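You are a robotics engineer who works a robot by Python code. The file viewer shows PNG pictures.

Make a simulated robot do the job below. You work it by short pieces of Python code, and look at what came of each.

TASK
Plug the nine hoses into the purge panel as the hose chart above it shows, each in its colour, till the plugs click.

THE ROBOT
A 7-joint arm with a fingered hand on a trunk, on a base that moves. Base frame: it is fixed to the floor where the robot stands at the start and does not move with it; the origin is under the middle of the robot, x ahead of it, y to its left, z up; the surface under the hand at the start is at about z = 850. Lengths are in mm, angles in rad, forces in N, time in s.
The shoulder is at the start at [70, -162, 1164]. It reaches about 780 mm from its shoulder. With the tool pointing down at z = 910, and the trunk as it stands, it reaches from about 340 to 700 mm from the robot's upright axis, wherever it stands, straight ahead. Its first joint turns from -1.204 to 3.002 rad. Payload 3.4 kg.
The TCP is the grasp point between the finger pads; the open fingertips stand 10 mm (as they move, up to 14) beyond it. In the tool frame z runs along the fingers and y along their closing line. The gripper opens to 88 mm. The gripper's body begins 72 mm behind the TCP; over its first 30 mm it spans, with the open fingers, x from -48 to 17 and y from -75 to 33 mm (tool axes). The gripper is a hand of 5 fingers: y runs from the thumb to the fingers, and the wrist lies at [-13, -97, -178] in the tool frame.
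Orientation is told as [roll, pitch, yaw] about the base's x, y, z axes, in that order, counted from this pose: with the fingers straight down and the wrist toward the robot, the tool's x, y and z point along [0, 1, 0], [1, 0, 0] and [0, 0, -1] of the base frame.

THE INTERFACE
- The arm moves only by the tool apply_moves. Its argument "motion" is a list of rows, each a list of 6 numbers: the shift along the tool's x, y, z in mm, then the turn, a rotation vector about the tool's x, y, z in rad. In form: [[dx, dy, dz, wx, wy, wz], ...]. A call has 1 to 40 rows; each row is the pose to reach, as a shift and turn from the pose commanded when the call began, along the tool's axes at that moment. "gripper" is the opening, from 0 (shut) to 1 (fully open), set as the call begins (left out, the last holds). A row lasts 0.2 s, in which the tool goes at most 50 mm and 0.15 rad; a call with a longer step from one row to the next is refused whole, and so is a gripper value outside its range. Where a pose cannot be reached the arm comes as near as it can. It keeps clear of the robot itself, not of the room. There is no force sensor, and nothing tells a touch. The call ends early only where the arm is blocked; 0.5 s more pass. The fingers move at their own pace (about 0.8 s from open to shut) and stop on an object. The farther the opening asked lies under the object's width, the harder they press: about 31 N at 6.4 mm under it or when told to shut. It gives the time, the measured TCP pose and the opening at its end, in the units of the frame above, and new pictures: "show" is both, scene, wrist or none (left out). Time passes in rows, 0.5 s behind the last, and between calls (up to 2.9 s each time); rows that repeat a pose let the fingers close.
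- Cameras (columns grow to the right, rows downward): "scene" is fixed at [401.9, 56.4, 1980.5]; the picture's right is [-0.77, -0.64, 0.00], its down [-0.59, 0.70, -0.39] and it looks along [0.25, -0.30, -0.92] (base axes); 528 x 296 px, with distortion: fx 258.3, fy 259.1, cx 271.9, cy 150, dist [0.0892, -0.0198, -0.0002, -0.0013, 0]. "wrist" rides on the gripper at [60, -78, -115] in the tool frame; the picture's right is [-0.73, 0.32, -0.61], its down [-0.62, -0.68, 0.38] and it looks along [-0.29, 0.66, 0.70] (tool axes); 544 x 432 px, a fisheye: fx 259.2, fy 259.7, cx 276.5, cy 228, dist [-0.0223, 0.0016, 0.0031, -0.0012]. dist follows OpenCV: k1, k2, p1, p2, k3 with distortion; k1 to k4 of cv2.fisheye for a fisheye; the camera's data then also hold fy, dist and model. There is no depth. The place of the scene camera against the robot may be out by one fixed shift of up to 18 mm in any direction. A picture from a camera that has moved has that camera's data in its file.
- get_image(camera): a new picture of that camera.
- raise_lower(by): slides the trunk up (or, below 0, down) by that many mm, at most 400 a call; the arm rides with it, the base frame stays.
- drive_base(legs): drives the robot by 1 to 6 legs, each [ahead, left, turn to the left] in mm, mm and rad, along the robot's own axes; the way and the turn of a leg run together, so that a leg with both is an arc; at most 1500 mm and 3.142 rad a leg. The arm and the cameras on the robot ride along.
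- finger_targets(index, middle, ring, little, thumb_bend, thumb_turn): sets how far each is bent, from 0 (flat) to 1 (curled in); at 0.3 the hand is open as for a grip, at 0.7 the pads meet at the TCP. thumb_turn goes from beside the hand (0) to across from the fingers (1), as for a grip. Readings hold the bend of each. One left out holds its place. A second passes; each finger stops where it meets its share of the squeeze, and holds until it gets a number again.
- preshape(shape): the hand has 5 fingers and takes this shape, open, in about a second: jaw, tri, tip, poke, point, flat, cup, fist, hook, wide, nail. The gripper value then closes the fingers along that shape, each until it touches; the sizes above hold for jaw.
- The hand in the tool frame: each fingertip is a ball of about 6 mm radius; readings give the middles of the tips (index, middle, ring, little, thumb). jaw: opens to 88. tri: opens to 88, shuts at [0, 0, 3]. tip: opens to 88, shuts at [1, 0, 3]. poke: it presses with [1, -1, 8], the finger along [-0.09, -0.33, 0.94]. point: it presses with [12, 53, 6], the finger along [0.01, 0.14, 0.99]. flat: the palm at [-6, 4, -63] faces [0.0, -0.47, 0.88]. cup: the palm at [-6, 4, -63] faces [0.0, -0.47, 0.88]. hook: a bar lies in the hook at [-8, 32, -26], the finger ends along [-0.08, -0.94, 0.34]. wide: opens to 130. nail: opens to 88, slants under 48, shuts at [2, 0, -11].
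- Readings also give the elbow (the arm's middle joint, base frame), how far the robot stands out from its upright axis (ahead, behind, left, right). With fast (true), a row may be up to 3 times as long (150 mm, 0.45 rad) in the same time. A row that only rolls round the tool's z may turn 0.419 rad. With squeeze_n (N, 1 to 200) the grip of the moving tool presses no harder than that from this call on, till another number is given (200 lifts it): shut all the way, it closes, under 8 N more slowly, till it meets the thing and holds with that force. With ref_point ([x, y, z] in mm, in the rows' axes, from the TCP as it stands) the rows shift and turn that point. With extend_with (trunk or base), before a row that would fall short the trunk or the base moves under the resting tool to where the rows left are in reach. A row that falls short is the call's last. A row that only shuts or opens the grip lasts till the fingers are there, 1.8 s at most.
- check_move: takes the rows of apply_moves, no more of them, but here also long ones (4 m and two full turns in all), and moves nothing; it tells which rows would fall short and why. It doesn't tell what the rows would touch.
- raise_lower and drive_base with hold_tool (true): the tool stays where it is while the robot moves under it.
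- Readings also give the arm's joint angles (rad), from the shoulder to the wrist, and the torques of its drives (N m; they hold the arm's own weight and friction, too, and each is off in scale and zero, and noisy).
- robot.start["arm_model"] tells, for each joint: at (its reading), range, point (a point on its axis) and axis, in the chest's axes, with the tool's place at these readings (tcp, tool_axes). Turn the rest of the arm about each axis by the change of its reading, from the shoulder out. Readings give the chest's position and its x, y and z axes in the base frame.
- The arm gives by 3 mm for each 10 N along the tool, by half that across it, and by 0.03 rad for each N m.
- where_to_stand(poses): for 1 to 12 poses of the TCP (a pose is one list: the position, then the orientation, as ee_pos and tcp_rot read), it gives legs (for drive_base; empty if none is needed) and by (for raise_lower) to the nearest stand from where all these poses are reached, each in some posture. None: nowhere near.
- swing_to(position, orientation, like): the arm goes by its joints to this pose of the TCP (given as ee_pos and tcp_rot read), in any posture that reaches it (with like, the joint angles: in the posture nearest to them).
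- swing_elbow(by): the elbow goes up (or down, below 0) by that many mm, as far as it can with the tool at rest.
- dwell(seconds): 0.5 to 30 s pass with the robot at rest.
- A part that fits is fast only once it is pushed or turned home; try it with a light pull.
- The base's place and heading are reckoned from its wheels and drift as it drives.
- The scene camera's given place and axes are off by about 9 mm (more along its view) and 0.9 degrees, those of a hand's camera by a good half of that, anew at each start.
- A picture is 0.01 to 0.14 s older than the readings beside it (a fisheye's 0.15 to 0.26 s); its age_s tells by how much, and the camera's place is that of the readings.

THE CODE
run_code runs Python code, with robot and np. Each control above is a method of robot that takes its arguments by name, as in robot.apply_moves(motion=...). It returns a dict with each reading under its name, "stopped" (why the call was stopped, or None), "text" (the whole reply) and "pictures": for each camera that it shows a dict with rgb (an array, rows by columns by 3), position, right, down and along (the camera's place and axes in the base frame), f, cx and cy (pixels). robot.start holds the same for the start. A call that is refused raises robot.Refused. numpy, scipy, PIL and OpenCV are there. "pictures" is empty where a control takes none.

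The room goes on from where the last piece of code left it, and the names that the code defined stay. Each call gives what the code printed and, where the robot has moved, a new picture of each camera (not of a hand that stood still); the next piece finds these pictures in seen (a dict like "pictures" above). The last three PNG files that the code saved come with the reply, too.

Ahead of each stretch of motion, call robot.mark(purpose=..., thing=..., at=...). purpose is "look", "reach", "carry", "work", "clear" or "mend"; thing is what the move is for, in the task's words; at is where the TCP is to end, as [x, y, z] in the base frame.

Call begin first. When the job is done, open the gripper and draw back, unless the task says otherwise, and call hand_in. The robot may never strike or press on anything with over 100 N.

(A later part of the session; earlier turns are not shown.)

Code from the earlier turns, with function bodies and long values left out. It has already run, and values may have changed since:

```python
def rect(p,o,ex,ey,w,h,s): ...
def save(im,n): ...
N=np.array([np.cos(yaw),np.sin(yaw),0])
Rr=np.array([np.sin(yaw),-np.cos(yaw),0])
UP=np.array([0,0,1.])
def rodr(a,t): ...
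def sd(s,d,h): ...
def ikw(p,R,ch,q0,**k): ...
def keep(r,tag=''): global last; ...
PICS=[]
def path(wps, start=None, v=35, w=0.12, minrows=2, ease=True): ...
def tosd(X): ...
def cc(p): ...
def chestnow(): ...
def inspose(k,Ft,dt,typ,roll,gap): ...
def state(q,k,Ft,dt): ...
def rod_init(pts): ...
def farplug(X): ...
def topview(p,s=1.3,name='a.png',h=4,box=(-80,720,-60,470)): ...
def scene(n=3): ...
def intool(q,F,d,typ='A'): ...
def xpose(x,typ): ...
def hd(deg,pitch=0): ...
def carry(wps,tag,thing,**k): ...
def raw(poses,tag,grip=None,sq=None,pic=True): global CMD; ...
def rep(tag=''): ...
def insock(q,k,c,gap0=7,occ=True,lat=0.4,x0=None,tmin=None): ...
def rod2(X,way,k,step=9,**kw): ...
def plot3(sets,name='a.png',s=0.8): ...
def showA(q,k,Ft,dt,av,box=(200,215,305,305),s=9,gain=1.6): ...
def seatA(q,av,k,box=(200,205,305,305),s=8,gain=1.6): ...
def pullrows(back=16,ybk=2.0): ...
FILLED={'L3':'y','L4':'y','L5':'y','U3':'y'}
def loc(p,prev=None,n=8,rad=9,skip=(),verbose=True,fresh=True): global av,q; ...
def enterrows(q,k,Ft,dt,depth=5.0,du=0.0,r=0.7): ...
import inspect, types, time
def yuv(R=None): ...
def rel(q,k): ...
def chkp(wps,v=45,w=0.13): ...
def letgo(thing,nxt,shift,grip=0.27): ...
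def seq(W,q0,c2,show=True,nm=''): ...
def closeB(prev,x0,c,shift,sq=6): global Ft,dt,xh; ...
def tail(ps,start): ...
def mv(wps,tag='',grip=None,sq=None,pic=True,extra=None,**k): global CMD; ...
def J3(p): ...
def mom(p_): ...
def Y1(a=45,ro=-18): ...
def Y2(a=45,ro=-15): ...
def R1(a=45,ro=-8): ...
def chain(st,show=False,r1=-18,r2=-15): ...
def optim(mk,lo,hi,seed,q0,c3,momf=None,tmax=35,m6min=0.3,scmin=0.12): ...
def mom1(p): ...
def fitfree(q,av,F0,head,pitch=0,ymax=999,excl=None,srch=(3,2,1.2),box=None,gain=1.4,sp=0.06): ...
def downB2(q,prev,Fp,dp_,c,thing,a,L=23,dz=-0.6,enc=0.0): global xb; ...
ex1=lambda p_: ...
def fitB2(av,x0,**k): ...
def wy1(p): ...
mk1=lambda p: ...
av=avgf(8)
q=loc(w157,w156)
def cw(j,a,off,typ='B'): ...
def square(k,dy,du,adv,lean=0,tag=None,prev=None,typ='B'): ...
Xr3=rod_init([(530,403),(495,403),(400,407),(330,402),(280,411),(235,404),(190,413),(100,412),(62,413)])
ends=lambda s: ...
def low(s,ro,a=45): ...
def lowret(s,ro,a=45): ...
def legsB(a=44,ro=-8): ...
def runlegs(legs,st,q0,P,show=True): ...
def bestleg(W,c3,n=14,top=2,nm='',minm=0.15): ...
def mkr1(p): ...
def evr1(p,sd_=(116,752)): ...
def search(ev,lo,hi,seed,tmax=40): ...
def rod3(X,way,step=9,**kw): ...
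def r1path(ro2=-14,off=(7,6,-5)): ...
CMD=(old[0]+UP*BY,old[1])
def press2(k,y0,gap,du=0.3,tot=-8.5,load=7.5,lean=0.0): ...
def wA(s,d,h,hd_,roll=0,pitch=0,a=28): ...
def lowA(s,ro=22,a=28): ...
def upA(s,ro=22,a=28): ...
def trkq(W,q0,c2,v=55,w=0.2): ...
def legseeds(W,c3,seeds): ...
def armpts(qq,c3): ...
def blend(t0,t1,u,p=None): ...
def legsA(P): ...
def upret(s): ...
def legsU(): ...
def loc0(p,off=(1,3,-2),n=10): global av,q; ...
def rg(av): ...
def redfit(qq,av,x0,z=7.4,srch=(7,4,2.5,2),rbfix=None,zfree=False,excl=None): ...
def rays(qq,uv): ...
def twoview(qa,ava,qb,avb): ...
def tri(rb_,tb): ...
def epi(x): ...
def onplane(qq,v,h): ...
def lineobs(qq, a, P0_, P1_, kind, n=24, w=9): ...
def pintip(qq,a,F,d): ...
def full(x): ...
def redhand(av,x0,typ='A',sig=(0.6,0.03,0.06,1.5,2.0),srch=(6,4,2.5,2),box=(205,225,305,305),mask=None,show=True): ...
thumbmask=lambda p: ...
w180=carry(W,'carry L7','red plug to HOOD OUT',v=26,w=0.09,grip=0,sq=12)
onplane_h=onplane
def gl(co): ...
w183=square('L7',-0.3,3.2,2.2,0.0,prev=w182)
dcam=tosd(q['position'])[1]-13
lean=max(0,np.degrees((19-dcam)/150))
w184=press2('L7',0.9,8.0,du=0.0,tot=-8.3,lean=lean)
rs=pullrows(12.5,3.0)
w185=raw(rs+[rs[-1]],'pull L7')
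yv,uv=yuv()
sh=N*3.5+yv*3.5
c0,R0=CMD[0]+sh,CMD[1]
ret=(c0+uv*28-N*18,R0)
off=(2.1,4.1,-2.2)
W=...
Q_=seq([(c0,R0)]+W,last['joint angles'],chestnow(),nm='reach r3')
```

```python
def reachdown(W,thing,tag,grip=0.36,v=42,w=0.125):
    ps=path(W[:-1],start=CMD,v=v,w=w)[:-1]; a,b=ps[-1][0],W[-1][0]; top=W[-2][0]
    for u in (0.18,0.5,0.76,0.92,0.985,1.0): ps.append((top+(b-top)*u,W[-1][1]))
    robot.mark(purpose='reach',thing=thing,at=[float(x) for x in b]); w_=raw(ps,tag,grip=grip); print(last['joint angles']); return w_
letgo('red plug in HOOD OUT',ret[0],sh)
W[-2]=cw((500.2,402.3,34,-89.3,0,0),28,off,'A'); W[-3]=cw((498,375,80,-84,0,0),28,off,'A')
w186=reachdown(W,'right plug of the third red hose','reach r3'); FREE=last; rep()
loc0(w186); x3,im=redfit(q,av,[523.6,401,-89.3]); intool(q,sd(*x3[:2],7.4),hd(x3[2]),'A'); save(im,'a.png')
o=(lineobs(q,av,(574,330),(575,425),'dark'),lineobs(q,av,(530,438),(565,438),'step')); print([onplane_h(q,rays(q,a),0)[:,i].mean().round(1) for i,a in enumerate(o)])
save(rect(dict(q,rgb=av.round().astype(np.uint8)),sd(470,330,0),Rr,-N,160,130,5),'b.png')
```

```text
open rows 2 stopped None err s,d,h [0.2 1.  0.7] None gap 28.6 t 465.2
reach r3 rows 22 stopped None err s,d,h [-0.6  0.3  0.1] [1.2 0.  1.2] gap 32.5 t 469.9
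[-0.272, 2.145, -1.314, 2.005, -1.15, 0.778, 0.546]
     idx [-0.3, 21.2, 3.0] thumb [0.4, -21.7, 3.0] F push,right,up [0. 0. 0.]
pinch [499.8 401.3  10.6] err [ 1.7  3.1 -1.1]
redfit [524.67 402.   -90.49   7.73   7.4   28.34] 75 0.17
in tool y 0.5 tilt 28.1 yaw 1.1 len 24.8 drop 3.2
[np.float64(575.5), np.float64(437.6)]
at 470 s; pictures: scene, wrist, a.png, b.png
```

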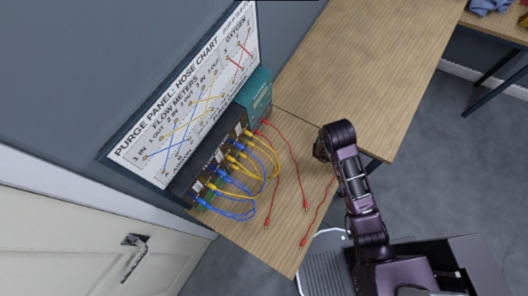

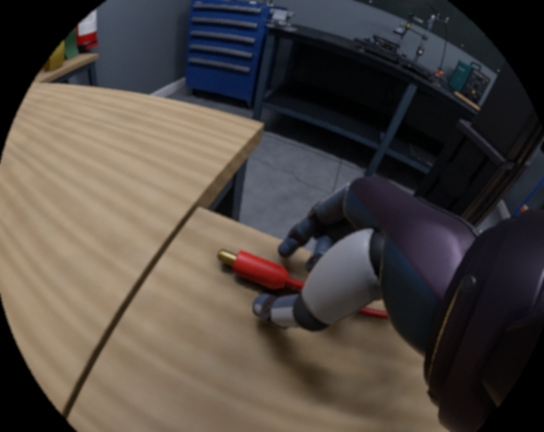

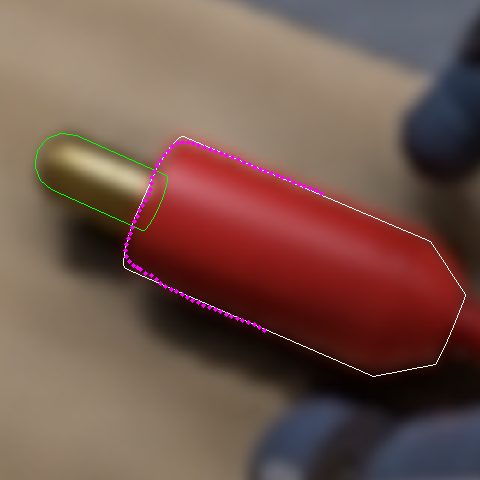

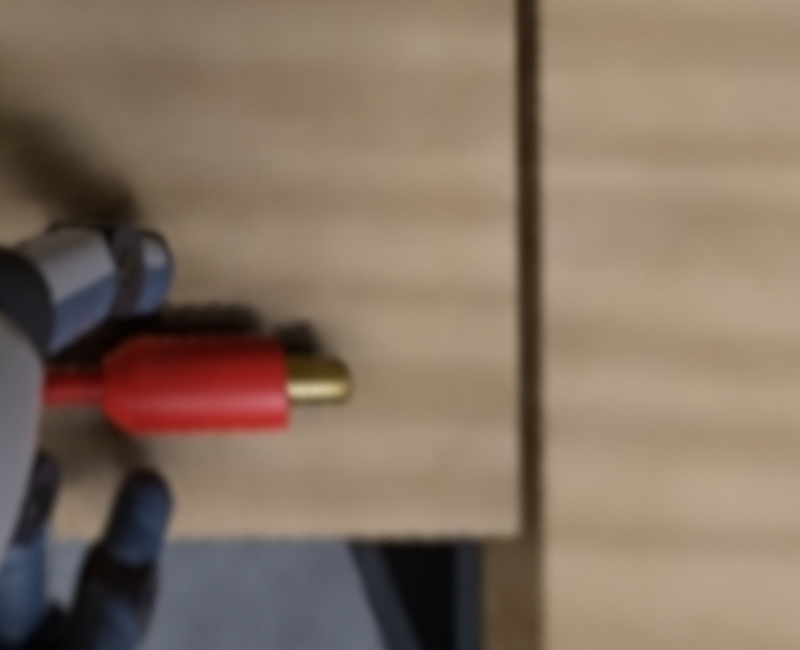

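```python
t=(CMD[0]-UP*4.2+CMD[1][:,1]*1.9+hd(-90.5)*0.9,rodr(UP,np.radians(-0.8))@CMD[1]); m=((CMD[0]*0.25+t[0]*0.75),t[1])
w187=raw([m,t,t,t,t],'close',grip=0,sq=6); rep(); loc0(w187)
ft=last['fingertips']; x0=intool(q,sd(*x3[:2],7.4),hd(x3[2]),'A'); x0[0]=(ft[0][1]+ft[4][1])/2
xh,Ft,dt=redhand(av,x0,mask=thumbmask)
```

```text
close rows 5 stopped None err s,d,h [ 0.1  0.6 -0. ] [ 1.3  1.1 -0.8] gap 11.6 t 471.4
     idx [1.2, 10.2, 2.9] thumb [1.0, -14.7, 2.3] F push,right,up [0.  0.1 2.8]
pinch [501.1 404.1   4.9] err [ 2.   4.  -2.6]
in tool y -2.3 tilt 28.3 yaw 0.4 len 23.6 drop -2.5
redhand y -2.6 tilt 30.0 yaw -1.2 len 23.9 drop -1.4 rb 7.75 92 0.22 [0.6 1.6 1.1 0.3 1.1]
at 471 s; pictures: scene, wrist, a.png
```

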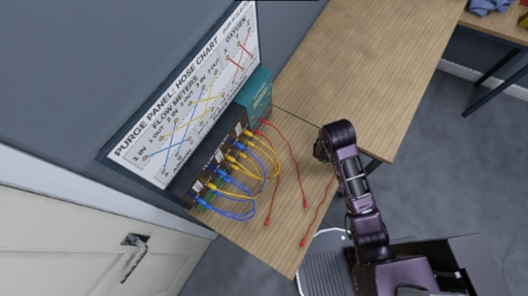

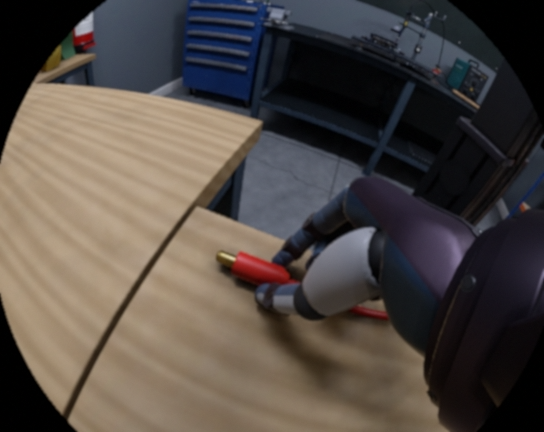

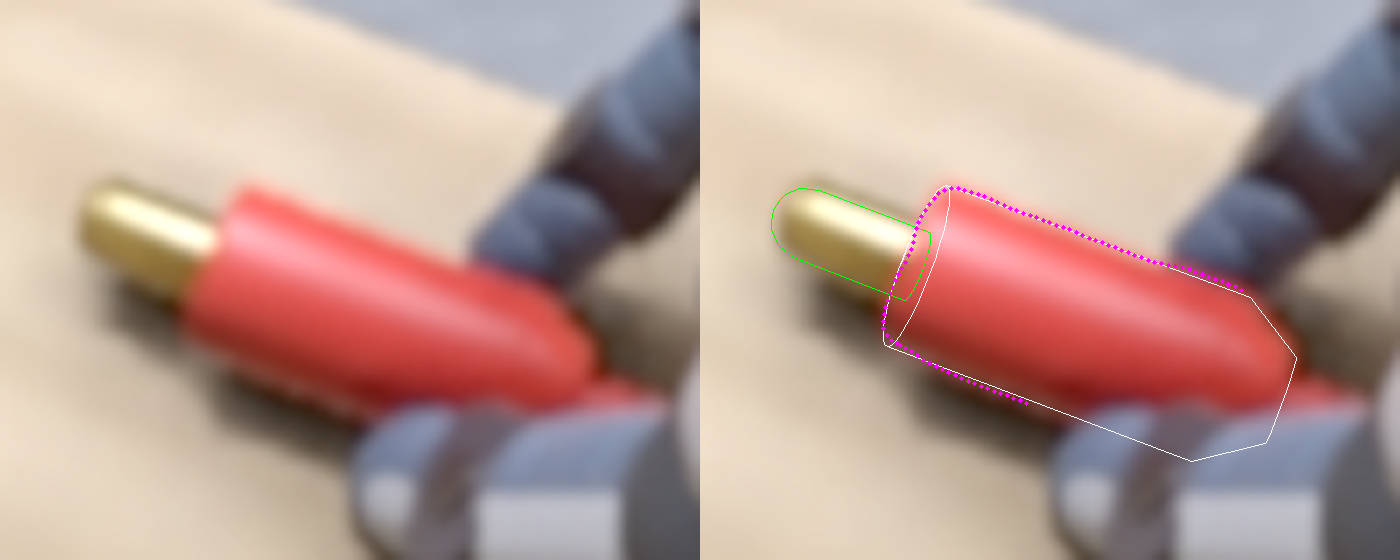

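```python
off=(3,4,-2.5); o2=(7.5,1.0,0.0); ov=Rr*o2[0]-N*o2[1]+UP*o2[2]
Xs,M=rod3(Xr3,[(501,403,7,-90),(505,390,42,-86,2),(520,225,80,-38,4),(517,92,66,-3,2),(516,50,58,0,0)],ell=115,mu=0.4,mp=60); print(farplug(Xs[-1]),max(x[:,1].max() for x in Xs).round(),M[::5].round().astype(int).tolist())
xp=np.array([-2.3,np.radians(26),np.radians(4.0),24.3,0.]); p,R=inspose('L8',*xpose(xp,'A'),'A',22,25)
W=[cw((505,390,42,-86,0,2),28,off,'A'),cw((520,225,80,-38,12,4),28,(5,3,-1),'A'),cw((517,92,66,-1,22,1),28,o2,'A'),(p-ov,R)]
Q_=seq([CMD]+W,last['joint angles'],chestnow(),nm='A2')
w188=carry(W,'carry L8','red plug to TRAIL OUT',v=26,w=0.09,grip=0,sq=12)
FREE=last; loc(w188,w180,rad=14); rep(); rel(q,'L8')
ft=last['fingertips']; x0=xp.copy(); x0[0]=(ft[0][1]+ft[4][1])/2
xh,Ft,dt=redhand(av,x0,sig=(0.6,0.15,0.08,1.5,0.7),srch=(8,4,2.5,2),mask=thumbmask); state(q,'L8',Ft,dt); showA(q,'L8',Ft,dt,av,box=(180,215,295,300),s=7)
```

```text
(array([274., 381.,   8.]), 130) 421.0 [[0, -1], [0, -3], [0, -3], [1, -4], [2, -4], [2, -4], [3, -4], [3, -4], [3, -4], [3, -4]]
   A2 0.22 end [0.52, 1.87, -1.3, 1.09, -1.24, 0.65, -1.38] step 0.34 |J6|min 0.39 worst joint 2 [419. 376. 344.]
carry L8 rows 24 stopped None err [-1.4  1.9  0.8] 0.004 q [0.393, 1.902, -1.265, 1.122, -1.147, 0.588, -1.384] t 476.6
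loc 6 tZ tRO tHO tTO U8 L8 med 0.33 sg [0.14 0.22 0.22] err [6.7 3.  0.3]
     idx [1.2, 10.2, 2.9] thumb [2.1, -13.3, 3.3] F push,right,up [0. 0. 0.]
(y,out,u) index [11.6 49.9  0.2] thumb [-11.9  50.3   0.3] mid [-0.2 50.1  0.2] centre [ 1.5 51.1  0. ]
redhand y -1.4 tilt 19.9 yaw 6.4 len 24.2 drop -0.0 rb 7.40 77 0.2 [0.4 2.1 1.3 0.2 0.6]
L8 tip (right,out,up) [ 3.5 13.3  3.1] face [ 2.2 27.2  2. ] dir deg right,up [5.1 4.7]
at 477 s; pictures: scene, wrist, a.png
```

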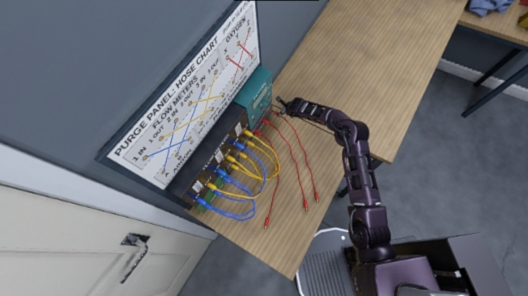

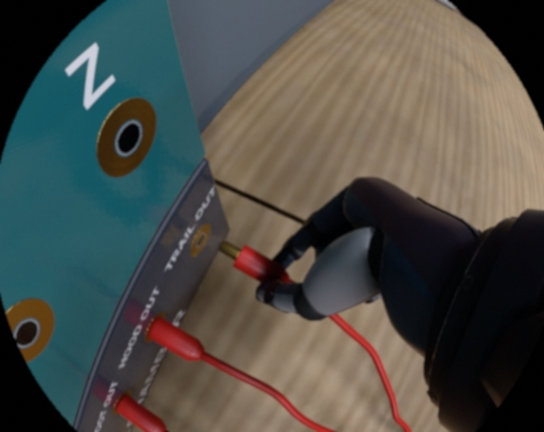

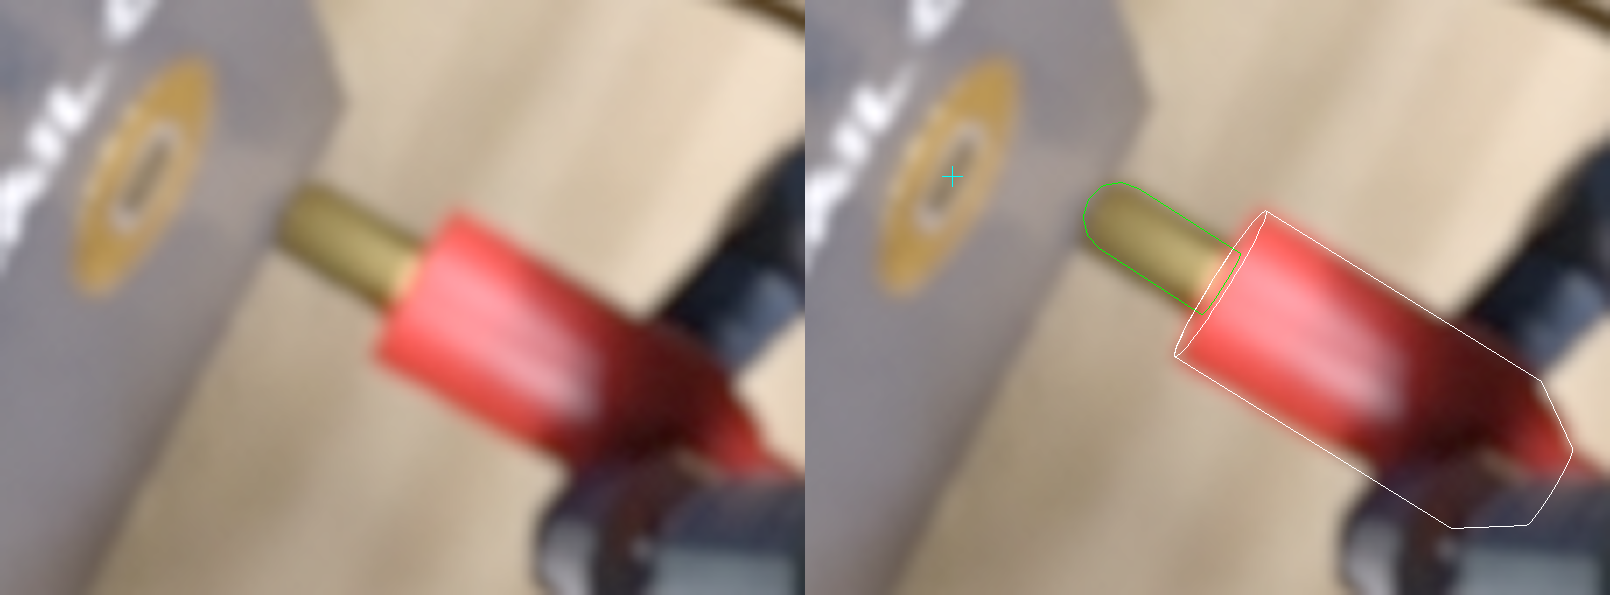

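```python
rs=enterrows(q,'L8',Ft,dt,depth=5.5,du=1.0); FILLED['L8']='r'
robot.mark(purpose='work',thing='red plug into TRAIL OUT',at=[float(a) for a in rs[-1][0]+N*12])
w189=raw(rs+[rs[-1]],'enter L8'); loc(w189,w188,rad=6); rep(); rel(q,'L8'); print('cam',tosd(q['position']).round(1))
ft=last['fingertips']; x0=np.array(xh[:5]); x0[0]=(ft[0][1]+ft[4][1])/2+0.3
xh,Ft,dt=redhand(av,x0,sig=(0.6,0.1,0.08,1.5,0.6),srch=(5,3,2),mask=thumbmask,box=(190,215,290,295)); state(q,'L8',Ft,dt); showA(q,'L8',Ft,dt,av,box=(195,215,295,300),s=7)
```

```text
enter L8 rows 7 stopped None err s,d,h [ 0.9  1.9 -0.7] [ 2.2  2.4 -0.1] gap 10.5 t 478.6
loc 4 tZ tHO tTO U8 med 0.19 sg [0.18 0.2  0.26] err [8.  3.5 0.4]
     idx [1.2, 10.2, 2.9] thumb [0.6, -11.9, 2.0] F push,right,up [ 2.3  0.9 -0.9]
(y,out,u) index [10.4 31.2 -2.4] thumb [-11.6  33.5  -1.9] mid [-0.6 32.4 -2.2] centre [ 0.2 32.5 -2.6]
cam [490.8  35.1 214.7]
redhand y -0.4 tilt 22.3 yaw 3.0 len 23.0 drop -0.1 rb 7.52 84 0.15 [0.3 1.8 1.2 0.1 0.5]
L8 tip (right,out,up) [-0.4 -4.3  0.2] face [-0.7  9.7 -0.8] dir deg right,up [1.  3.9]
at 479 s; pictures: scene, wrist, a.png
```

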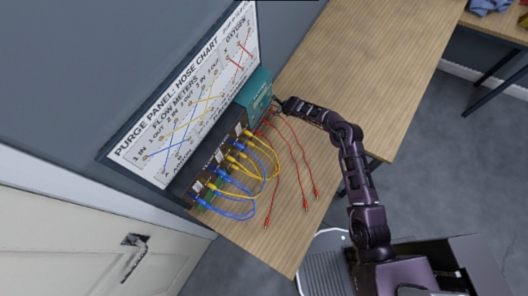

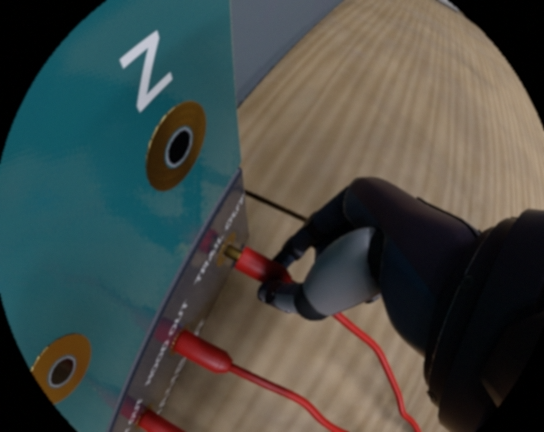

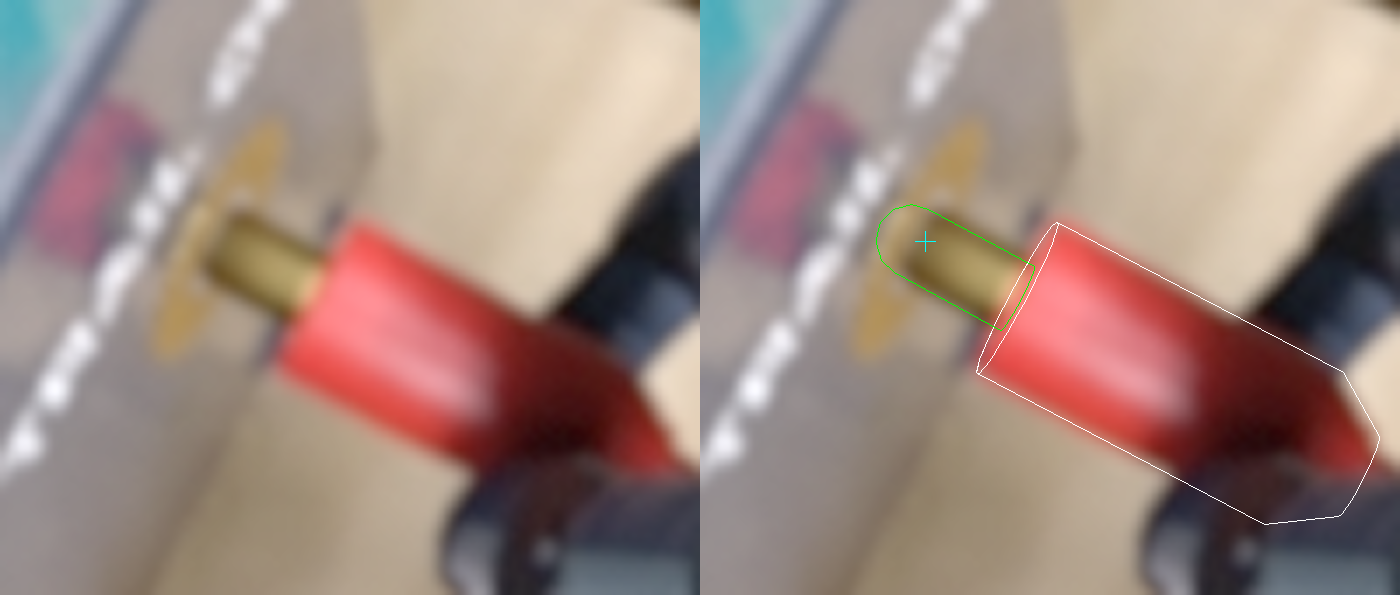

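```python
w190=press2('L8',0.2,8.8,du=2.3,tot=-8.3,lean=0.0)
if w190 is not None:
    loc(w190,w189,rad=8); rel(q,'L8'); seatA(q,av,'L8')
```

```text
firm rows 4 stopped None err s,d,h [1.6 2.  1.3] None gap 9.4 t 479.8
     idx [1.2, 10.2, 2.9] thumb [0.6, -11.9, 2.0] F push,right,up [ 4.5  1.3 -2.5]
squeeze rows 3 stopped None err s,d,h [2.2 2.7 0.3] None gap 8.4 t 480.7
     idx [0.6, 11.1, 3.0] thumb [0.4, -8.5, 1.4] F push,right,up [ 2.6  3.9 -3.7]
push L8 rows 11 stopped None err s,d,h [4.1 6.2 1.3] [ 4.8  5.8 -0. ] gap 9.6 t 483.0
     idx [-0.2, 14.0, 4.1] thumb [-2.0, -7.2, 0.5] F push,right,up [13.1  5.9 -3.3]
loc 1 tZ med 0.01 sg [2.62 1.87 2.51] err [10.2  8.4  1.5]
(y,out,u) index [ 7.4 20.3 -0. ] thumb [-13.6  24.8   2.5] mid [-3.1 22.5  1.2] centre [-6.6 21.1  1.5]
at 483 s; pictures: scene, wrist, a.png
```

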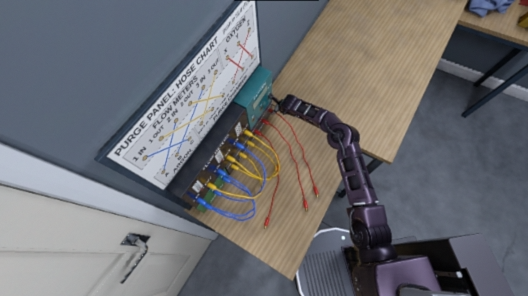

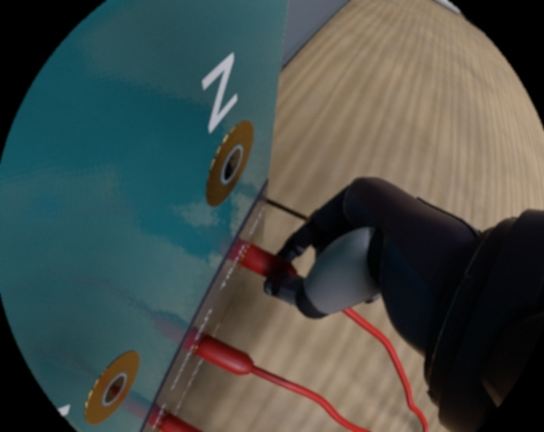

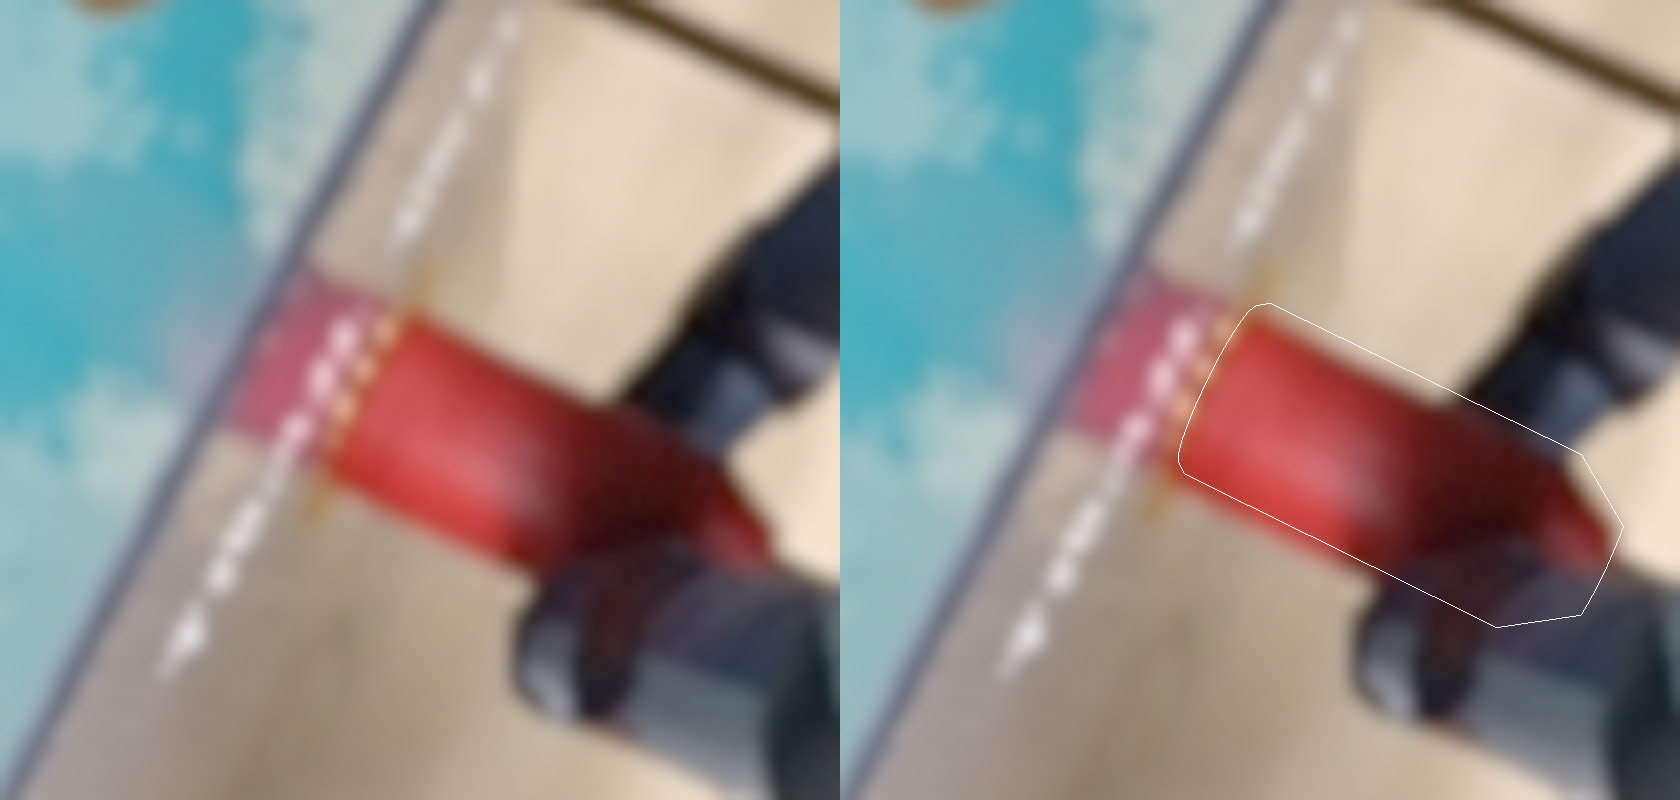

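```python
rs=pullrows(12.5,3.0); robot.mark(purpose='work',thing='light pull on red plug in TRAIL OUT',at=[float(a) for a in rs[-1][0]])
w191=raw(rs+[rs[-1]],'pull L8'); rep(); loc(w191,w189,rad=8); rel(q,'L8'); seatA(q,av,'L8'); sc_=scene(8); save(topview(sc_,1.6),'b.png')
save(rect(sc_,sd(20,200,7.4),Rr,-N,360,230,3.5),'c.png')
```

```text
pull L8 rows 4 stopped None err s,d,h [ 0.5 -3.7 -0.2] [ 2.2 -3.2 -1.8] gap 9.7 t 484.0
     idx [0.4, 13.4, 3.4] thumb [3.0, -7.9, 1.0] F push,right,up [-8.1  1.6 -0.9]
loc 3 tZ tHO U8 med 0.21 sg [0.39 0.58 0.43] err [ 7.7 -1.8  0.6]
(y,out,u) index [ 7.8 22.4 -0.8] thumb [-13.6  22.5   2.4] mid [-2.9 22.4  0.8] centre [-5.6 23.4 -0.3]
at 484 s; pictures: scene, wrist, a.png, b.png, c.png
```

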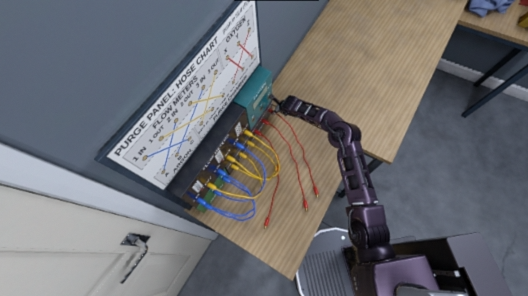

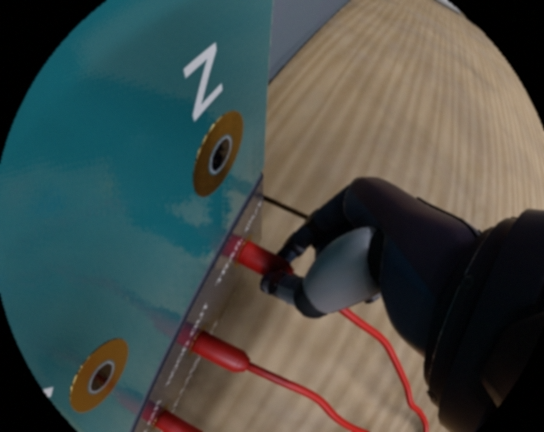

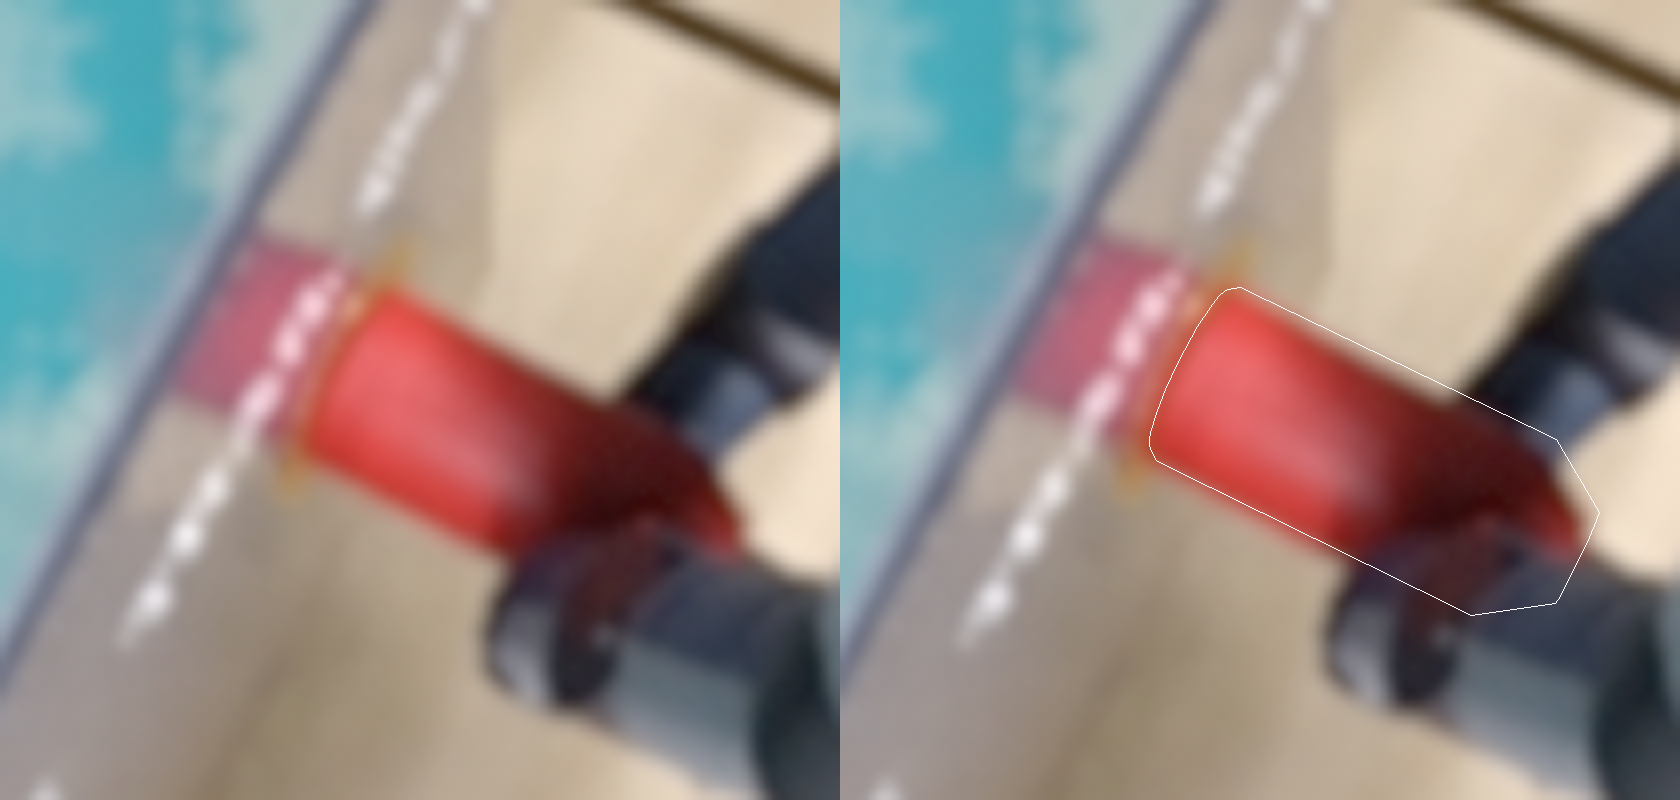

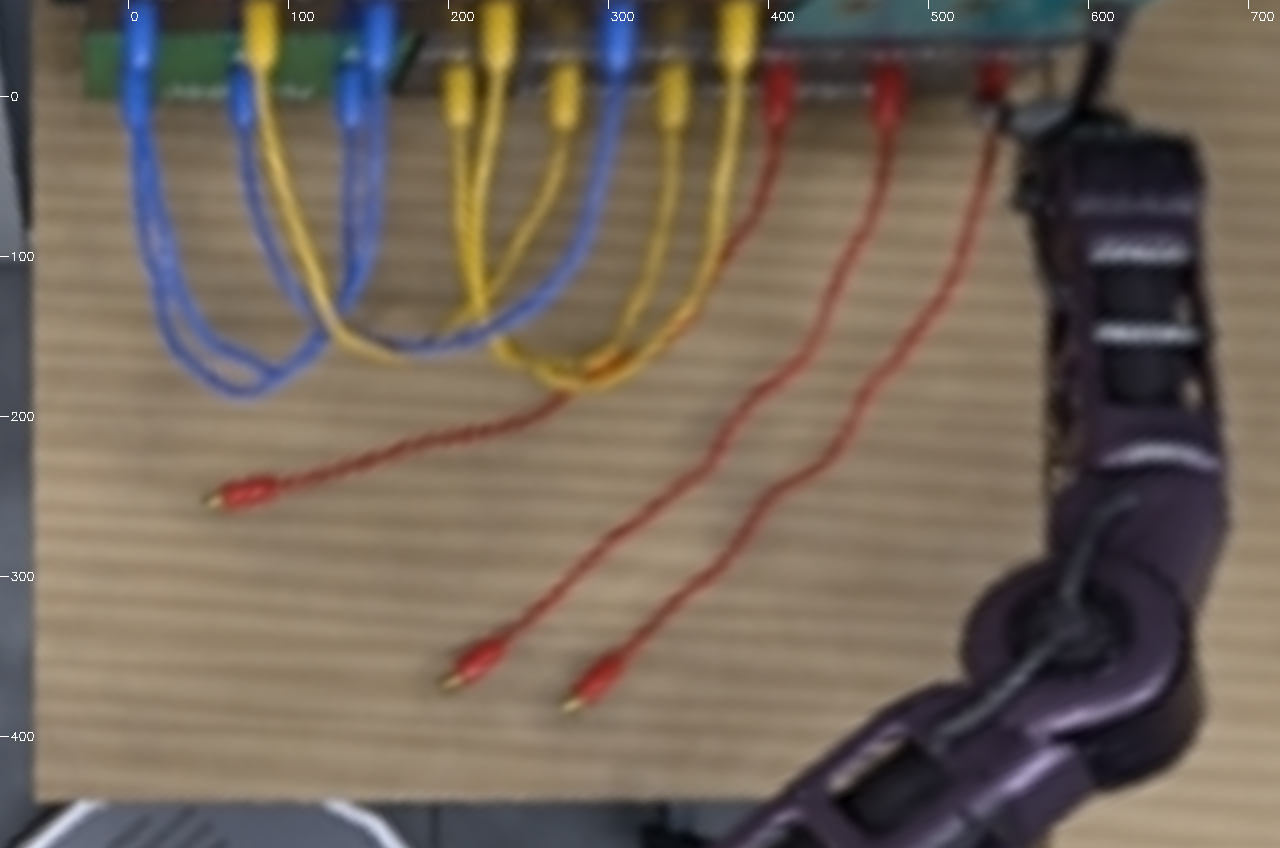

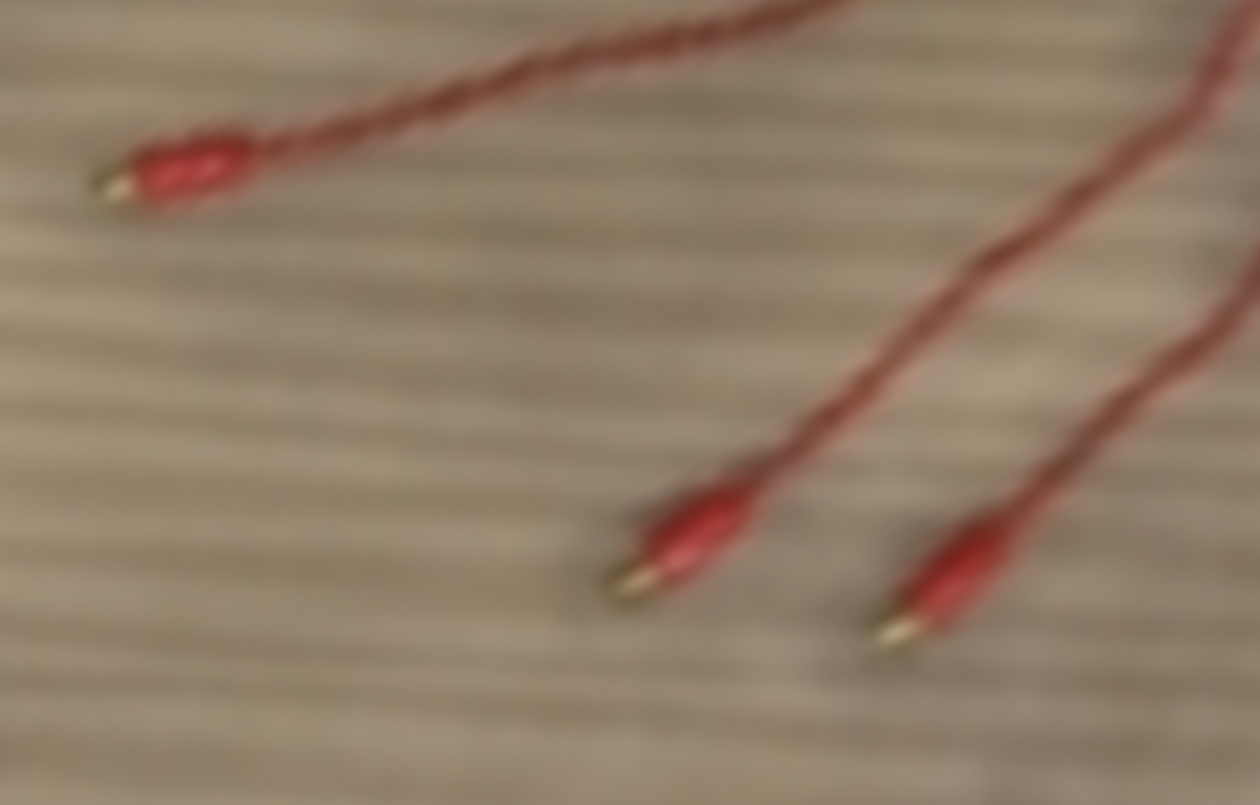

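```python
ch0=chestnow(); zc=ch0[0][2]; print(tosd(ch0[0]),last['joint angles'])
def chz(z): return (np.array([ch0[0][0],ch0[0][1],z]),ch0[1])
P1,P2,P3=(82,246,103),(225.5,346,130),(298.5,358.5,135)
B1=[wA(*P1[:2],7,P1[2]),wA(90,256,50,100),wA(215,275,150,82,5,8),wA(400,170,210,42,15,8)]+upA(516)
B2=[wA(*P2[:2],7,P2[2]),wA(228,338,55,126),wA(270,215,180,70,10,8)]+upA(387)
B3=[wA(*P3[:2],7,P3[2]),wA(301,350,55,131),wA(340,220,170,75,10,8)]+upA(451.5)
t0=time.time()
for z in (1220,1290,1360):
    c3=chz(z); print(z)
    for nm,W in (('r1',B1),('r3',B3),('r2',B2)): bestleg(W,c3,n=22,top=4,nm='   '+nm)
print(time.time()-t0)
```

```text
[101.476 711.486 284.933] [0.365, 1.82, -1.126, 0.99, -1.204, 0.684, -1.408]
1220
   r1 5 [(0.02, [-0.7, 1.2, 0.0, 2.2, 0.2, -0.6, 1.7], [-0.8, 1.4, 1.0, 0.9, 1.1, -1.2, 1.7], 0.61), (0.02, [-0.6, 0.9, 0.2, 2.2, 0.5, -0.7, 1.2], [-0.8, 1.4, 1.0, 0.9, 1.1, -1.2, 1.7], 0.73), (0.02, [-0.5, 0.6, 0.3, 2.2, 0.6, -0.9, 0.8], [-0.8, 1.4, 1.0, 0.9, 1.1, -1.2, 1.7], 0.94)]
   r3 7 [(0.23, [0.3, 1.8, -1.9, 1.9, 0.9, 0.8, 0.7], [-0.1, 2.0, -0.8, 1.2, 2.0, -0.6, 2.0], 0.0), (0.23, [0.5, 1.9, -2.0, 1.9, -2.4, -0.7, -2.4], [-0.1, 2.0, -0.8, 1.2, -1.1, 0.6, -1.1], 0.01), (0.21, [-0.0, 1.8, -1.6, 1.9, 1.0, 0.8, 0.6], [-0.0, 1.9, -0.8, 1.2, 1.9, -0.7, 2.1], 0.15), (0.18, [2.5, 1.3, 1.9, 1.9, -2.0, -1.0, -2.6], [1.9, 0.8, 1.9, 1.2, -1.8, -0.7, 0.6], 0.58)]
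   r2 8 [(0.22, [2.5, 1.3, 2.1, 2.1, -1.7, -0.8, -2.8], [2.0, 0.6, 2.0, 1.4, -1.8, -0.6, 0.6], 0.34), (0.21, [0.9, 1.9, -2.2, 2.1, 0.9, 0.3, 0.7], [1.0, 1.7, -1.3, 1.4, 1.2, -1.1, 2.3], 0.03), (0.17, [2.5, 1.3, 2.1, 2.1, 1.4, 0.8, 0.4], [2.7, 1.0, 2.4, 1.4, 2.2, -0.4, 2.2], 0.06), (0.16, [0.6, 1.8, -1.9, 2.1, -2.0, -0.5, -2.6], [-0.7, 2.3, -0.9, 1.4, -0.1, 0.3, -1.6], 0.02)]
1290
   r1 6 [(0.15, [-0.5, 0.6, 0.2, 2.0, -2.6, 0.7, -2.4], [-0.4, 1.3, 0.6, 0.8, -2.1, 1.1, -1.4], 0.69), (0.15, [-0.5, 0.6, 0.2, 2.0, 0.6, -0.7, 0.8], [-0.4, 1.3, 0.6, 0.8, 1.0, -1.1, 1.7], 0.69), (0.15, [-0.4, 0.3, 0.4, 2.0, 0.7, -0.9, 0.3], [-0.4, 1.3, 0.6, 0.8, 1.0, -1.1, 1.7], 0.94), (0.09, [1.0, 1.3, -2.1, 2.0, 2.6, 0.7, -0.3], [-0.2, 1.7, -0.7, 0.8, 2.1, -0.6, 1.7], 0.02)]
   r3 7 [(0.42, [-0.0, 1.6, -1.7, 1.7, 1.0, 0.8, 0.6], [-0.7, 2.0, -0.7, 1.1, 2.4, -0.4, 1.9], 0.02), (0.4, [0.4, 1.6, -2.1, 1.7, -2.1, -0.8, -2.5], [-0.8, 2.0, -0.7, 1.1, -0.4, 0.3, -1.5], 0.01), (0.36, [0.4, 1.6, -2.1, 1.7, 1.0, 0.8, 0.6], [-0.7, 2.0, -0.7, 1.1, 2.4, -0.3, 1.9], 0.02), (0.31, [-0.7, 1.6, -1.0, 1.7, -2.1, -0.9, -2.6], [-0.6, 1.9, -0.7, 1.1, -0.8, 0.4, -1.2], 0.02)]
   r2 9 [(0.24, [-0.5, 1.6, -1.0, 1.9, 1.3, 0.6, 0.4], [-0.8, 2.2, -0.6, 1.3, 2.5, -0.2, 2.1], 0.04), (0.22, [-0.4, 1.6, -1.1, 1.9, -1.8, -0.6, -2.8], [-0.9, 2.2, -0.7, 1.3, -0.1, 0.2, -1.6], 0.03), (0.19, [0.1, 1.6, -1.6, 1.9, -1.8, -0.6, -2.7], [-1.0, 2.3, -0.7, 1.3, 0.2, 0.2, -1.8], 0.03), (0.17, [0.1, 1.6, -1.6, 1.9, 1.3, 0.6, 0.4], [-0.8, 2.2, -0.7, 1.3, 2.5, -0.2, 2.0], 0.03)]
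1360
   r1 9 [(0.29, [-0.4, 0.4, 0.3, 1.7, 0.7, -0.6, 0.3], [0.1, 1.1, 0.5, 0.5, 0.7, -1.0, 1.5], 0.64), (0.29, [-0.3, 0.1, 0.5, 1.7, 0.7, -0.9, -0.1], [0.1, 1.1, 0.5, 0.5, 0.7, -1.0, 1.5], 0.87), (0.29, [0.4, 1.2, -1.6, 1.7, 2.4, 0.6, -0.3], [0.3, 1.4, -1.0, 0.5, 1.9, -0.6, 1.6], 0.0), (0.29, [0.8, 1.1, -2.1, 1.7, 2.4, 0.7, -0.1], [0.3, 1.4, -1.0, 0.5, 1.9, -0.6, 1.6], 0.0)]
   r3 9 [(0.21, [-0.8, 0.5, 0.6, 1.4, 1.8, -1.1, -1.1], [-0.2, 1.1, 0.4, 0.9, 0.8, -1.1, 1.9], 1.01), (0.0, [-0.8, 1.3, -0.6, 1.4, 0.6, 0.7, 0.9], [-1.2, 1.8, -0.1, 1.0, 2.2, -0.3, 2.0], 0.08), (0.0, [-0.6, 1.3, -0.8, 1.4, -2.4, -0.7, -2.3], [-1.2, 1.8, -0.2, 1.0, -0.9, 0.3, -1.2], 0.07), (0.0, [-0.3, 1.4, -1.2, 1.4, -2.2, -0.8, -2.4], [-1.2, 1.8, -0.2, 1.0, -0.9, 0.3, -1.2], 0.07)]
   r2 8 [(0.2, [-0.7, 0.4, 0.6, 1.6, 1.6, -0.9, -0.8], [-0.2, 1.2, 0.3, 1.2, 0.8, -1.1, 2.2], 0.95), (0.0, [-0.7, 1.3, -0.6, 1.6, 0.8, 0.4, 0.7], [-1.2, 2.1, -0.4, 1.2, 2.3, -0.2, 2.2], 0.05), (0.0, [-0.4, 1.3, -1.0, 1.6, 1.1, 0.5, 0.6], [-1.2, 2.1, -0.4, 1.2, 2.3, -0.2, 2.2], 0.05), (0.0, [0.3, 1.4, -1.9, 1.6, 1.3, 0.7, 0.4], [-1.2, 2.1, -0.4, 1.2, 2.3, -0.2, 2.2], 0.05)]
14.048792600631714
at 484 s; pictures: none, as the robot has not moved
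```

```python
Xf1=rod_init([(58.5,251.5),(92,244),(140,231),(175,218),(245,203),(290,176),(335,145),(365,100),(384,50),(387,34),(387,0)])
Xf2=rod_init([(207,361.5),(234,339),(298,278),(360,232),(385,195),(415,165),(432,110),(449,55),(451.5,34),(451.5,0)])
Xf3=rod_init([(281.5,375.5),(306,351),(370,290),(400,250),(438,225),(462,178),(500,120),(514,55),(516,34),(516,0)])
def show2(nm,X,wy,k):
    Xs,M=rod2(X,wy,k,ell=120,mu=0.35,mp=60); print(nm,'max',np.abs(M).max(0).round(1),M[6::5].round().astype(int).tolist(),M[-1].round(1)); return Xs
C={}
C['r1']=[(82,246,7,103,0),(92,256,50,100,3),(215,275,150,82,8),(400,170,210,42,8),(494,78,190,10,6),(514,48,162,0,0)]
C['r1b']=[(82,246,7,103,0),(95,256,50,102,4),(215,270,150,88,14),(390,150,215,50,14),(490,70,190,14,8),(514,48,162,0,0)]
C['r3']=[(298,358,7,135,0),(301,350,55,131,3),(340,220,170,75,8),(430,78,190,10,6),(449.5,48,162,0,0)]
C['r3b']=[(298,358,7,135,0),(302,350,55,133,6),(325,260,170,105,22),(380,120,220,50,20),(438,62,188,10,8),(449.5,48,162,0,0)]
C['r2']=[(225,346,7,130,0),(228,338,55,126,3),(270,215,180,70,8),(365,78,190,10,6),(385,48,162,0,0)]
C['r2b']=[(225,346,7,130,0),(229,338,55,128,6),(255,250,175,100,22),(315,120,225,48,20),(374,62,188,10,8),(385,48,162,0,0)]
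SIM={}
for nm,X,k in (('r1',Xf1,'L6'),('r1b',Xf1,'L6'),('r3',Xf3,'L8'),('r3b',Xf3,'L8'),('r2',Xf2,'L7'),('r2b',Xf2,'L7')): SIM[nm]=show2(nm,X,C[nm],k)
plot3([(X,(255,150,150)) for X in SIM['r1b'][6::8]]+[(SIM['r1b'][-1],(255,0,0)),(SIM['r3b'][-1],(0,0,255)),(SIM['r2b'][-1],(0,160,0))]+[(X,(150,150,255)) for X in SIM['r3b'][6::10]],s=1.0)
```

```text
r1 max [1.  5.5] [[0, -1], [0, -3], [0, -4], [0, -4], [0, -4], [0, -5], [0, -5], [0, -5], [0, -5], [1, -5], [1, -5], [1, -5], [1, -4], [0, -4], [-1, -4]] [-0.9 -3.8]
r1b max [1.6 4.3] [[0, -1], [0, -3], [0, -4], [1, -4], [1, -4], [1, -4], [1, -4], [1, -4], [2, -4], [2, -4], [1, -4], [1, -4], [1, -4], [0, -4], [-1, -4]] [-0.9 -3.8]
r3 max [1.6 4.8] [[0, -1], [0, -4], [1, -4], [1, -5], [2, -5], [2, -5], [2, -4], [1, -4], [1, -3], [1, -3], [2, -2]] [ 1.6 -2.4]
r3b max [3.  4.1] [[0, -1], [1, -3], [1, -4], [1, -4], [2, -4], [2, -4], [3, -4], [3, -3], [3, -2], [2, -2], [2, -2], [2, -2]] [ 1.6 -2.4]
r2 max [1.6 4.7] [[0, -1], [0, -4], [1, -4], [1, -5], [1, -5], [1, -5], [1, -4], [1, -4], [1, -4], [1, -3], [2, -2]] [ 1.6 -2.4]
r2b max [2.7 4.1] [[0, -1], [1, -3], [1, -4], [1, -4], [2, -4], [2, -4], [3, -4], [3, -3], [2, -2], [2, -2], [2, -2], [2, -2]] [ 1.6 -2.4]
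at 484 s; pictures: none, as the robot has not moved
```

```python
def WA(js,off=(0,0,0)): return [cw(j,28,off,'A') for j in js]
J1_=[(82,246,7,103,0,0),(95,258,48,101,0,3),(215,272,150,85,6,10),(395,155,212,46,16,11),(492,72,188,11,22,6),(514,48,162,1,22,0),(516,14,163,1,22,0)]
J3_=[(298.5,358.5,7,135,0,0),(302,350,52,132,0,4),(335,245,165,88,8,12),(395,115,205,35,18,10),(438,64,182,7,22,5),(449.5,48,162,0,22,0),(451.5,14,163,0,22,0)]
J2_=[(225.5,346,7,130,0,0),(229,338,52,127,0,4),(268,238,170,84,8,12),(330,115,210,33,18,10),(374,64,182,7,22,5),(385,48,162,0,22,0),(387,14,163,0,22,0)]
RE3=[(519,45,195,1,22,0),(470,190,215,45,14,0),(330,335,100,122,2,0),(298.5,358.5,50,135,0,0),J3_[0]]
RE2=[(454,45,195,0,22,0),(400,190,220,45,14,0),(255,325,100,118,2,0),(225.5,346,50,130,0,0),J2_[0]]
for z in (1320,1340,1360):
    c3=chz(z); print(z); q0=np.array([-0.4,0.4,0.3,1.7,0.7,-0.6,0.3]); P=WA([(82,246,55,103,0,0)])[0]
    for _ in range(2): q0,e,er=ikw(*P,c3,q0,wreg=0.01,wlim=0.03)
    print('  hover',q0.round(2),armpts(q0,c3)[[3,5]].round())
    for nm,js in (('down',[J1_[0]]),('r1',J1_[1:]),('re3',RE3),('r3',J3_[1:]),('re2',RE2),('r2',J2_[1:])):
        W=WA(js); Q_=seq([P]+W,q0,c3,nm=nm); q0=Q_[-1]; P=W[-1]
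```

```text
1320
  hover [-0.45  0.4   0.35  2.02  0.66 -0.9   0.5 ] [[336. 542. 205.]
 [198. 319. 208.]]
   down 0.49 end [-0.43, 0.37, 0.29, 1.85, 0.68, -0.75, 0.4] step 0.09 |J6|min 0.75 worst joint 4 [326. 544. 200.]
   r1 0.27 end [-0.21, 1.23, 0.51, 0.69, 0.93, -1.03, 1.6] step 0.42 |J6|min 0.75 worst joint 6 [393. 354. 376.]
   re3 0.18 end [-0.84, 0.45, 0.74, 1.54, 1.74, -1.15, -0.98] step 0.41 |J6|min 1.03 worst joint 6 [411. 594. 274.]
   r3 0.17 end [-0.47, 1.25, 0.51, 1.05, 0.94, -1.09, 2.0] step 0.28 |J6|min 1.06 worst joint 1 [408. 370. 383.]
   re2 0.13 end [-0.76, 0.37, 0.66, 1.75, 1.52, -1.03, -0.69] step 0.35 |J6|min 1.03 worst joint 6 [388. 603. 251.]
   r2 0.17 end [-0.54, 1.34, 0.38, 1.26, 0.97, -1.1, 2.3] step 0.28 |J6|min 1.03 worst joint 6 [407. 360. 403.]
1340
  hover [-0.44  0.38  0.33  1.96  0.66 -0.84  0.45] [[331. 544. 223.]
 [198. 319. 208.]]
   down 0.56 end [-0.41, 0.37, 0.27, 1.77, 0.7, -0.69, 0.36] step 0.09 |J6|min 0.69 worst joint 4 [322. 543. 217.]
   r1 0.31 end [-0.08, 1.18, 0.48, 0.61, 0.85, -1.0, 1.55] step 0.47 |J6|min 0.69 worst joint 6 [381. 349. 384.]
   re3 0.2 end [-0.8, 0.45, 0.7, 1.46, 1.74, -1.14, -1.04] step 0.39 |J6|min 1.0 worst joint 6 [406. 587. 286.]
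   r3 0.19 end [-0.34, 1.19, 0.45, 1.0, 0.87, -1.08, 1.96] step 0.27 |J6|min 1.03 worst joint 1 [400. 369. 384.]
   re2 0.18 end [-0.73, 0.36, 0.63, 1.67, 1.53, -1.02, -0.75] step 0.34 |J6|min 1.02 worst joint 6 [381. 599. 263.]
   r2 0.21 end [-0.36, 1.25, 0.29, 1.22, 0.87, -1.12, 2.25] step 0.28 |J6|min 1.02 worst joint 6 [401. 363. 397.]
1360
  hover [-0.43  0.37  0.31  1.88  0.67 -0.78  0.41] [[327. 545. 240.]
 [198. 319. 208.]]
   down 0.63 end [-0.39, 0.36, 0.24, 1.69, 0.72, -0.63, 0.31] step 0.1 |J6|min 0.63 worst joint 4 [317. 540. 235.]
   r1 0.29 end [0.07, 1.14, 0.47, 0.5, 0.76, -0.95, 1.47] step 0.51 |J6|min 0.63 worst joint 6 [367. 340. 395.]
   re3 0.23 end [-0.75, 0.46, 0.66, 1.37, 1.75, -1.12, -1.1] step 0.41 |J6|min 0.95 worst joint 6 [400. 579. 298.]
   r3 0.21 end [-0.22, 1.13, 0.42, 0.95, 0.79, -1.07, 1.9] step 0.29 |J6|min 1.0 worst joint 1 [389. 368. 385.]
   re2 0.21 end [-0.69, 0.36, 0.6, 1.58, 1.54, -1.0, -0.82] step 0.3 |J6|min 1.0 worst joint 1 [374. 594. 276.]
   r2 0.23 end [-0.25, 1.17, 0.27, 1.17, 0.78, -1.13, 2.19] step 0.27 |J6|min 0.99 worst joint 6 [391. 366. 392.]
at 484 s; pictures: none, as the robot has not moved
```

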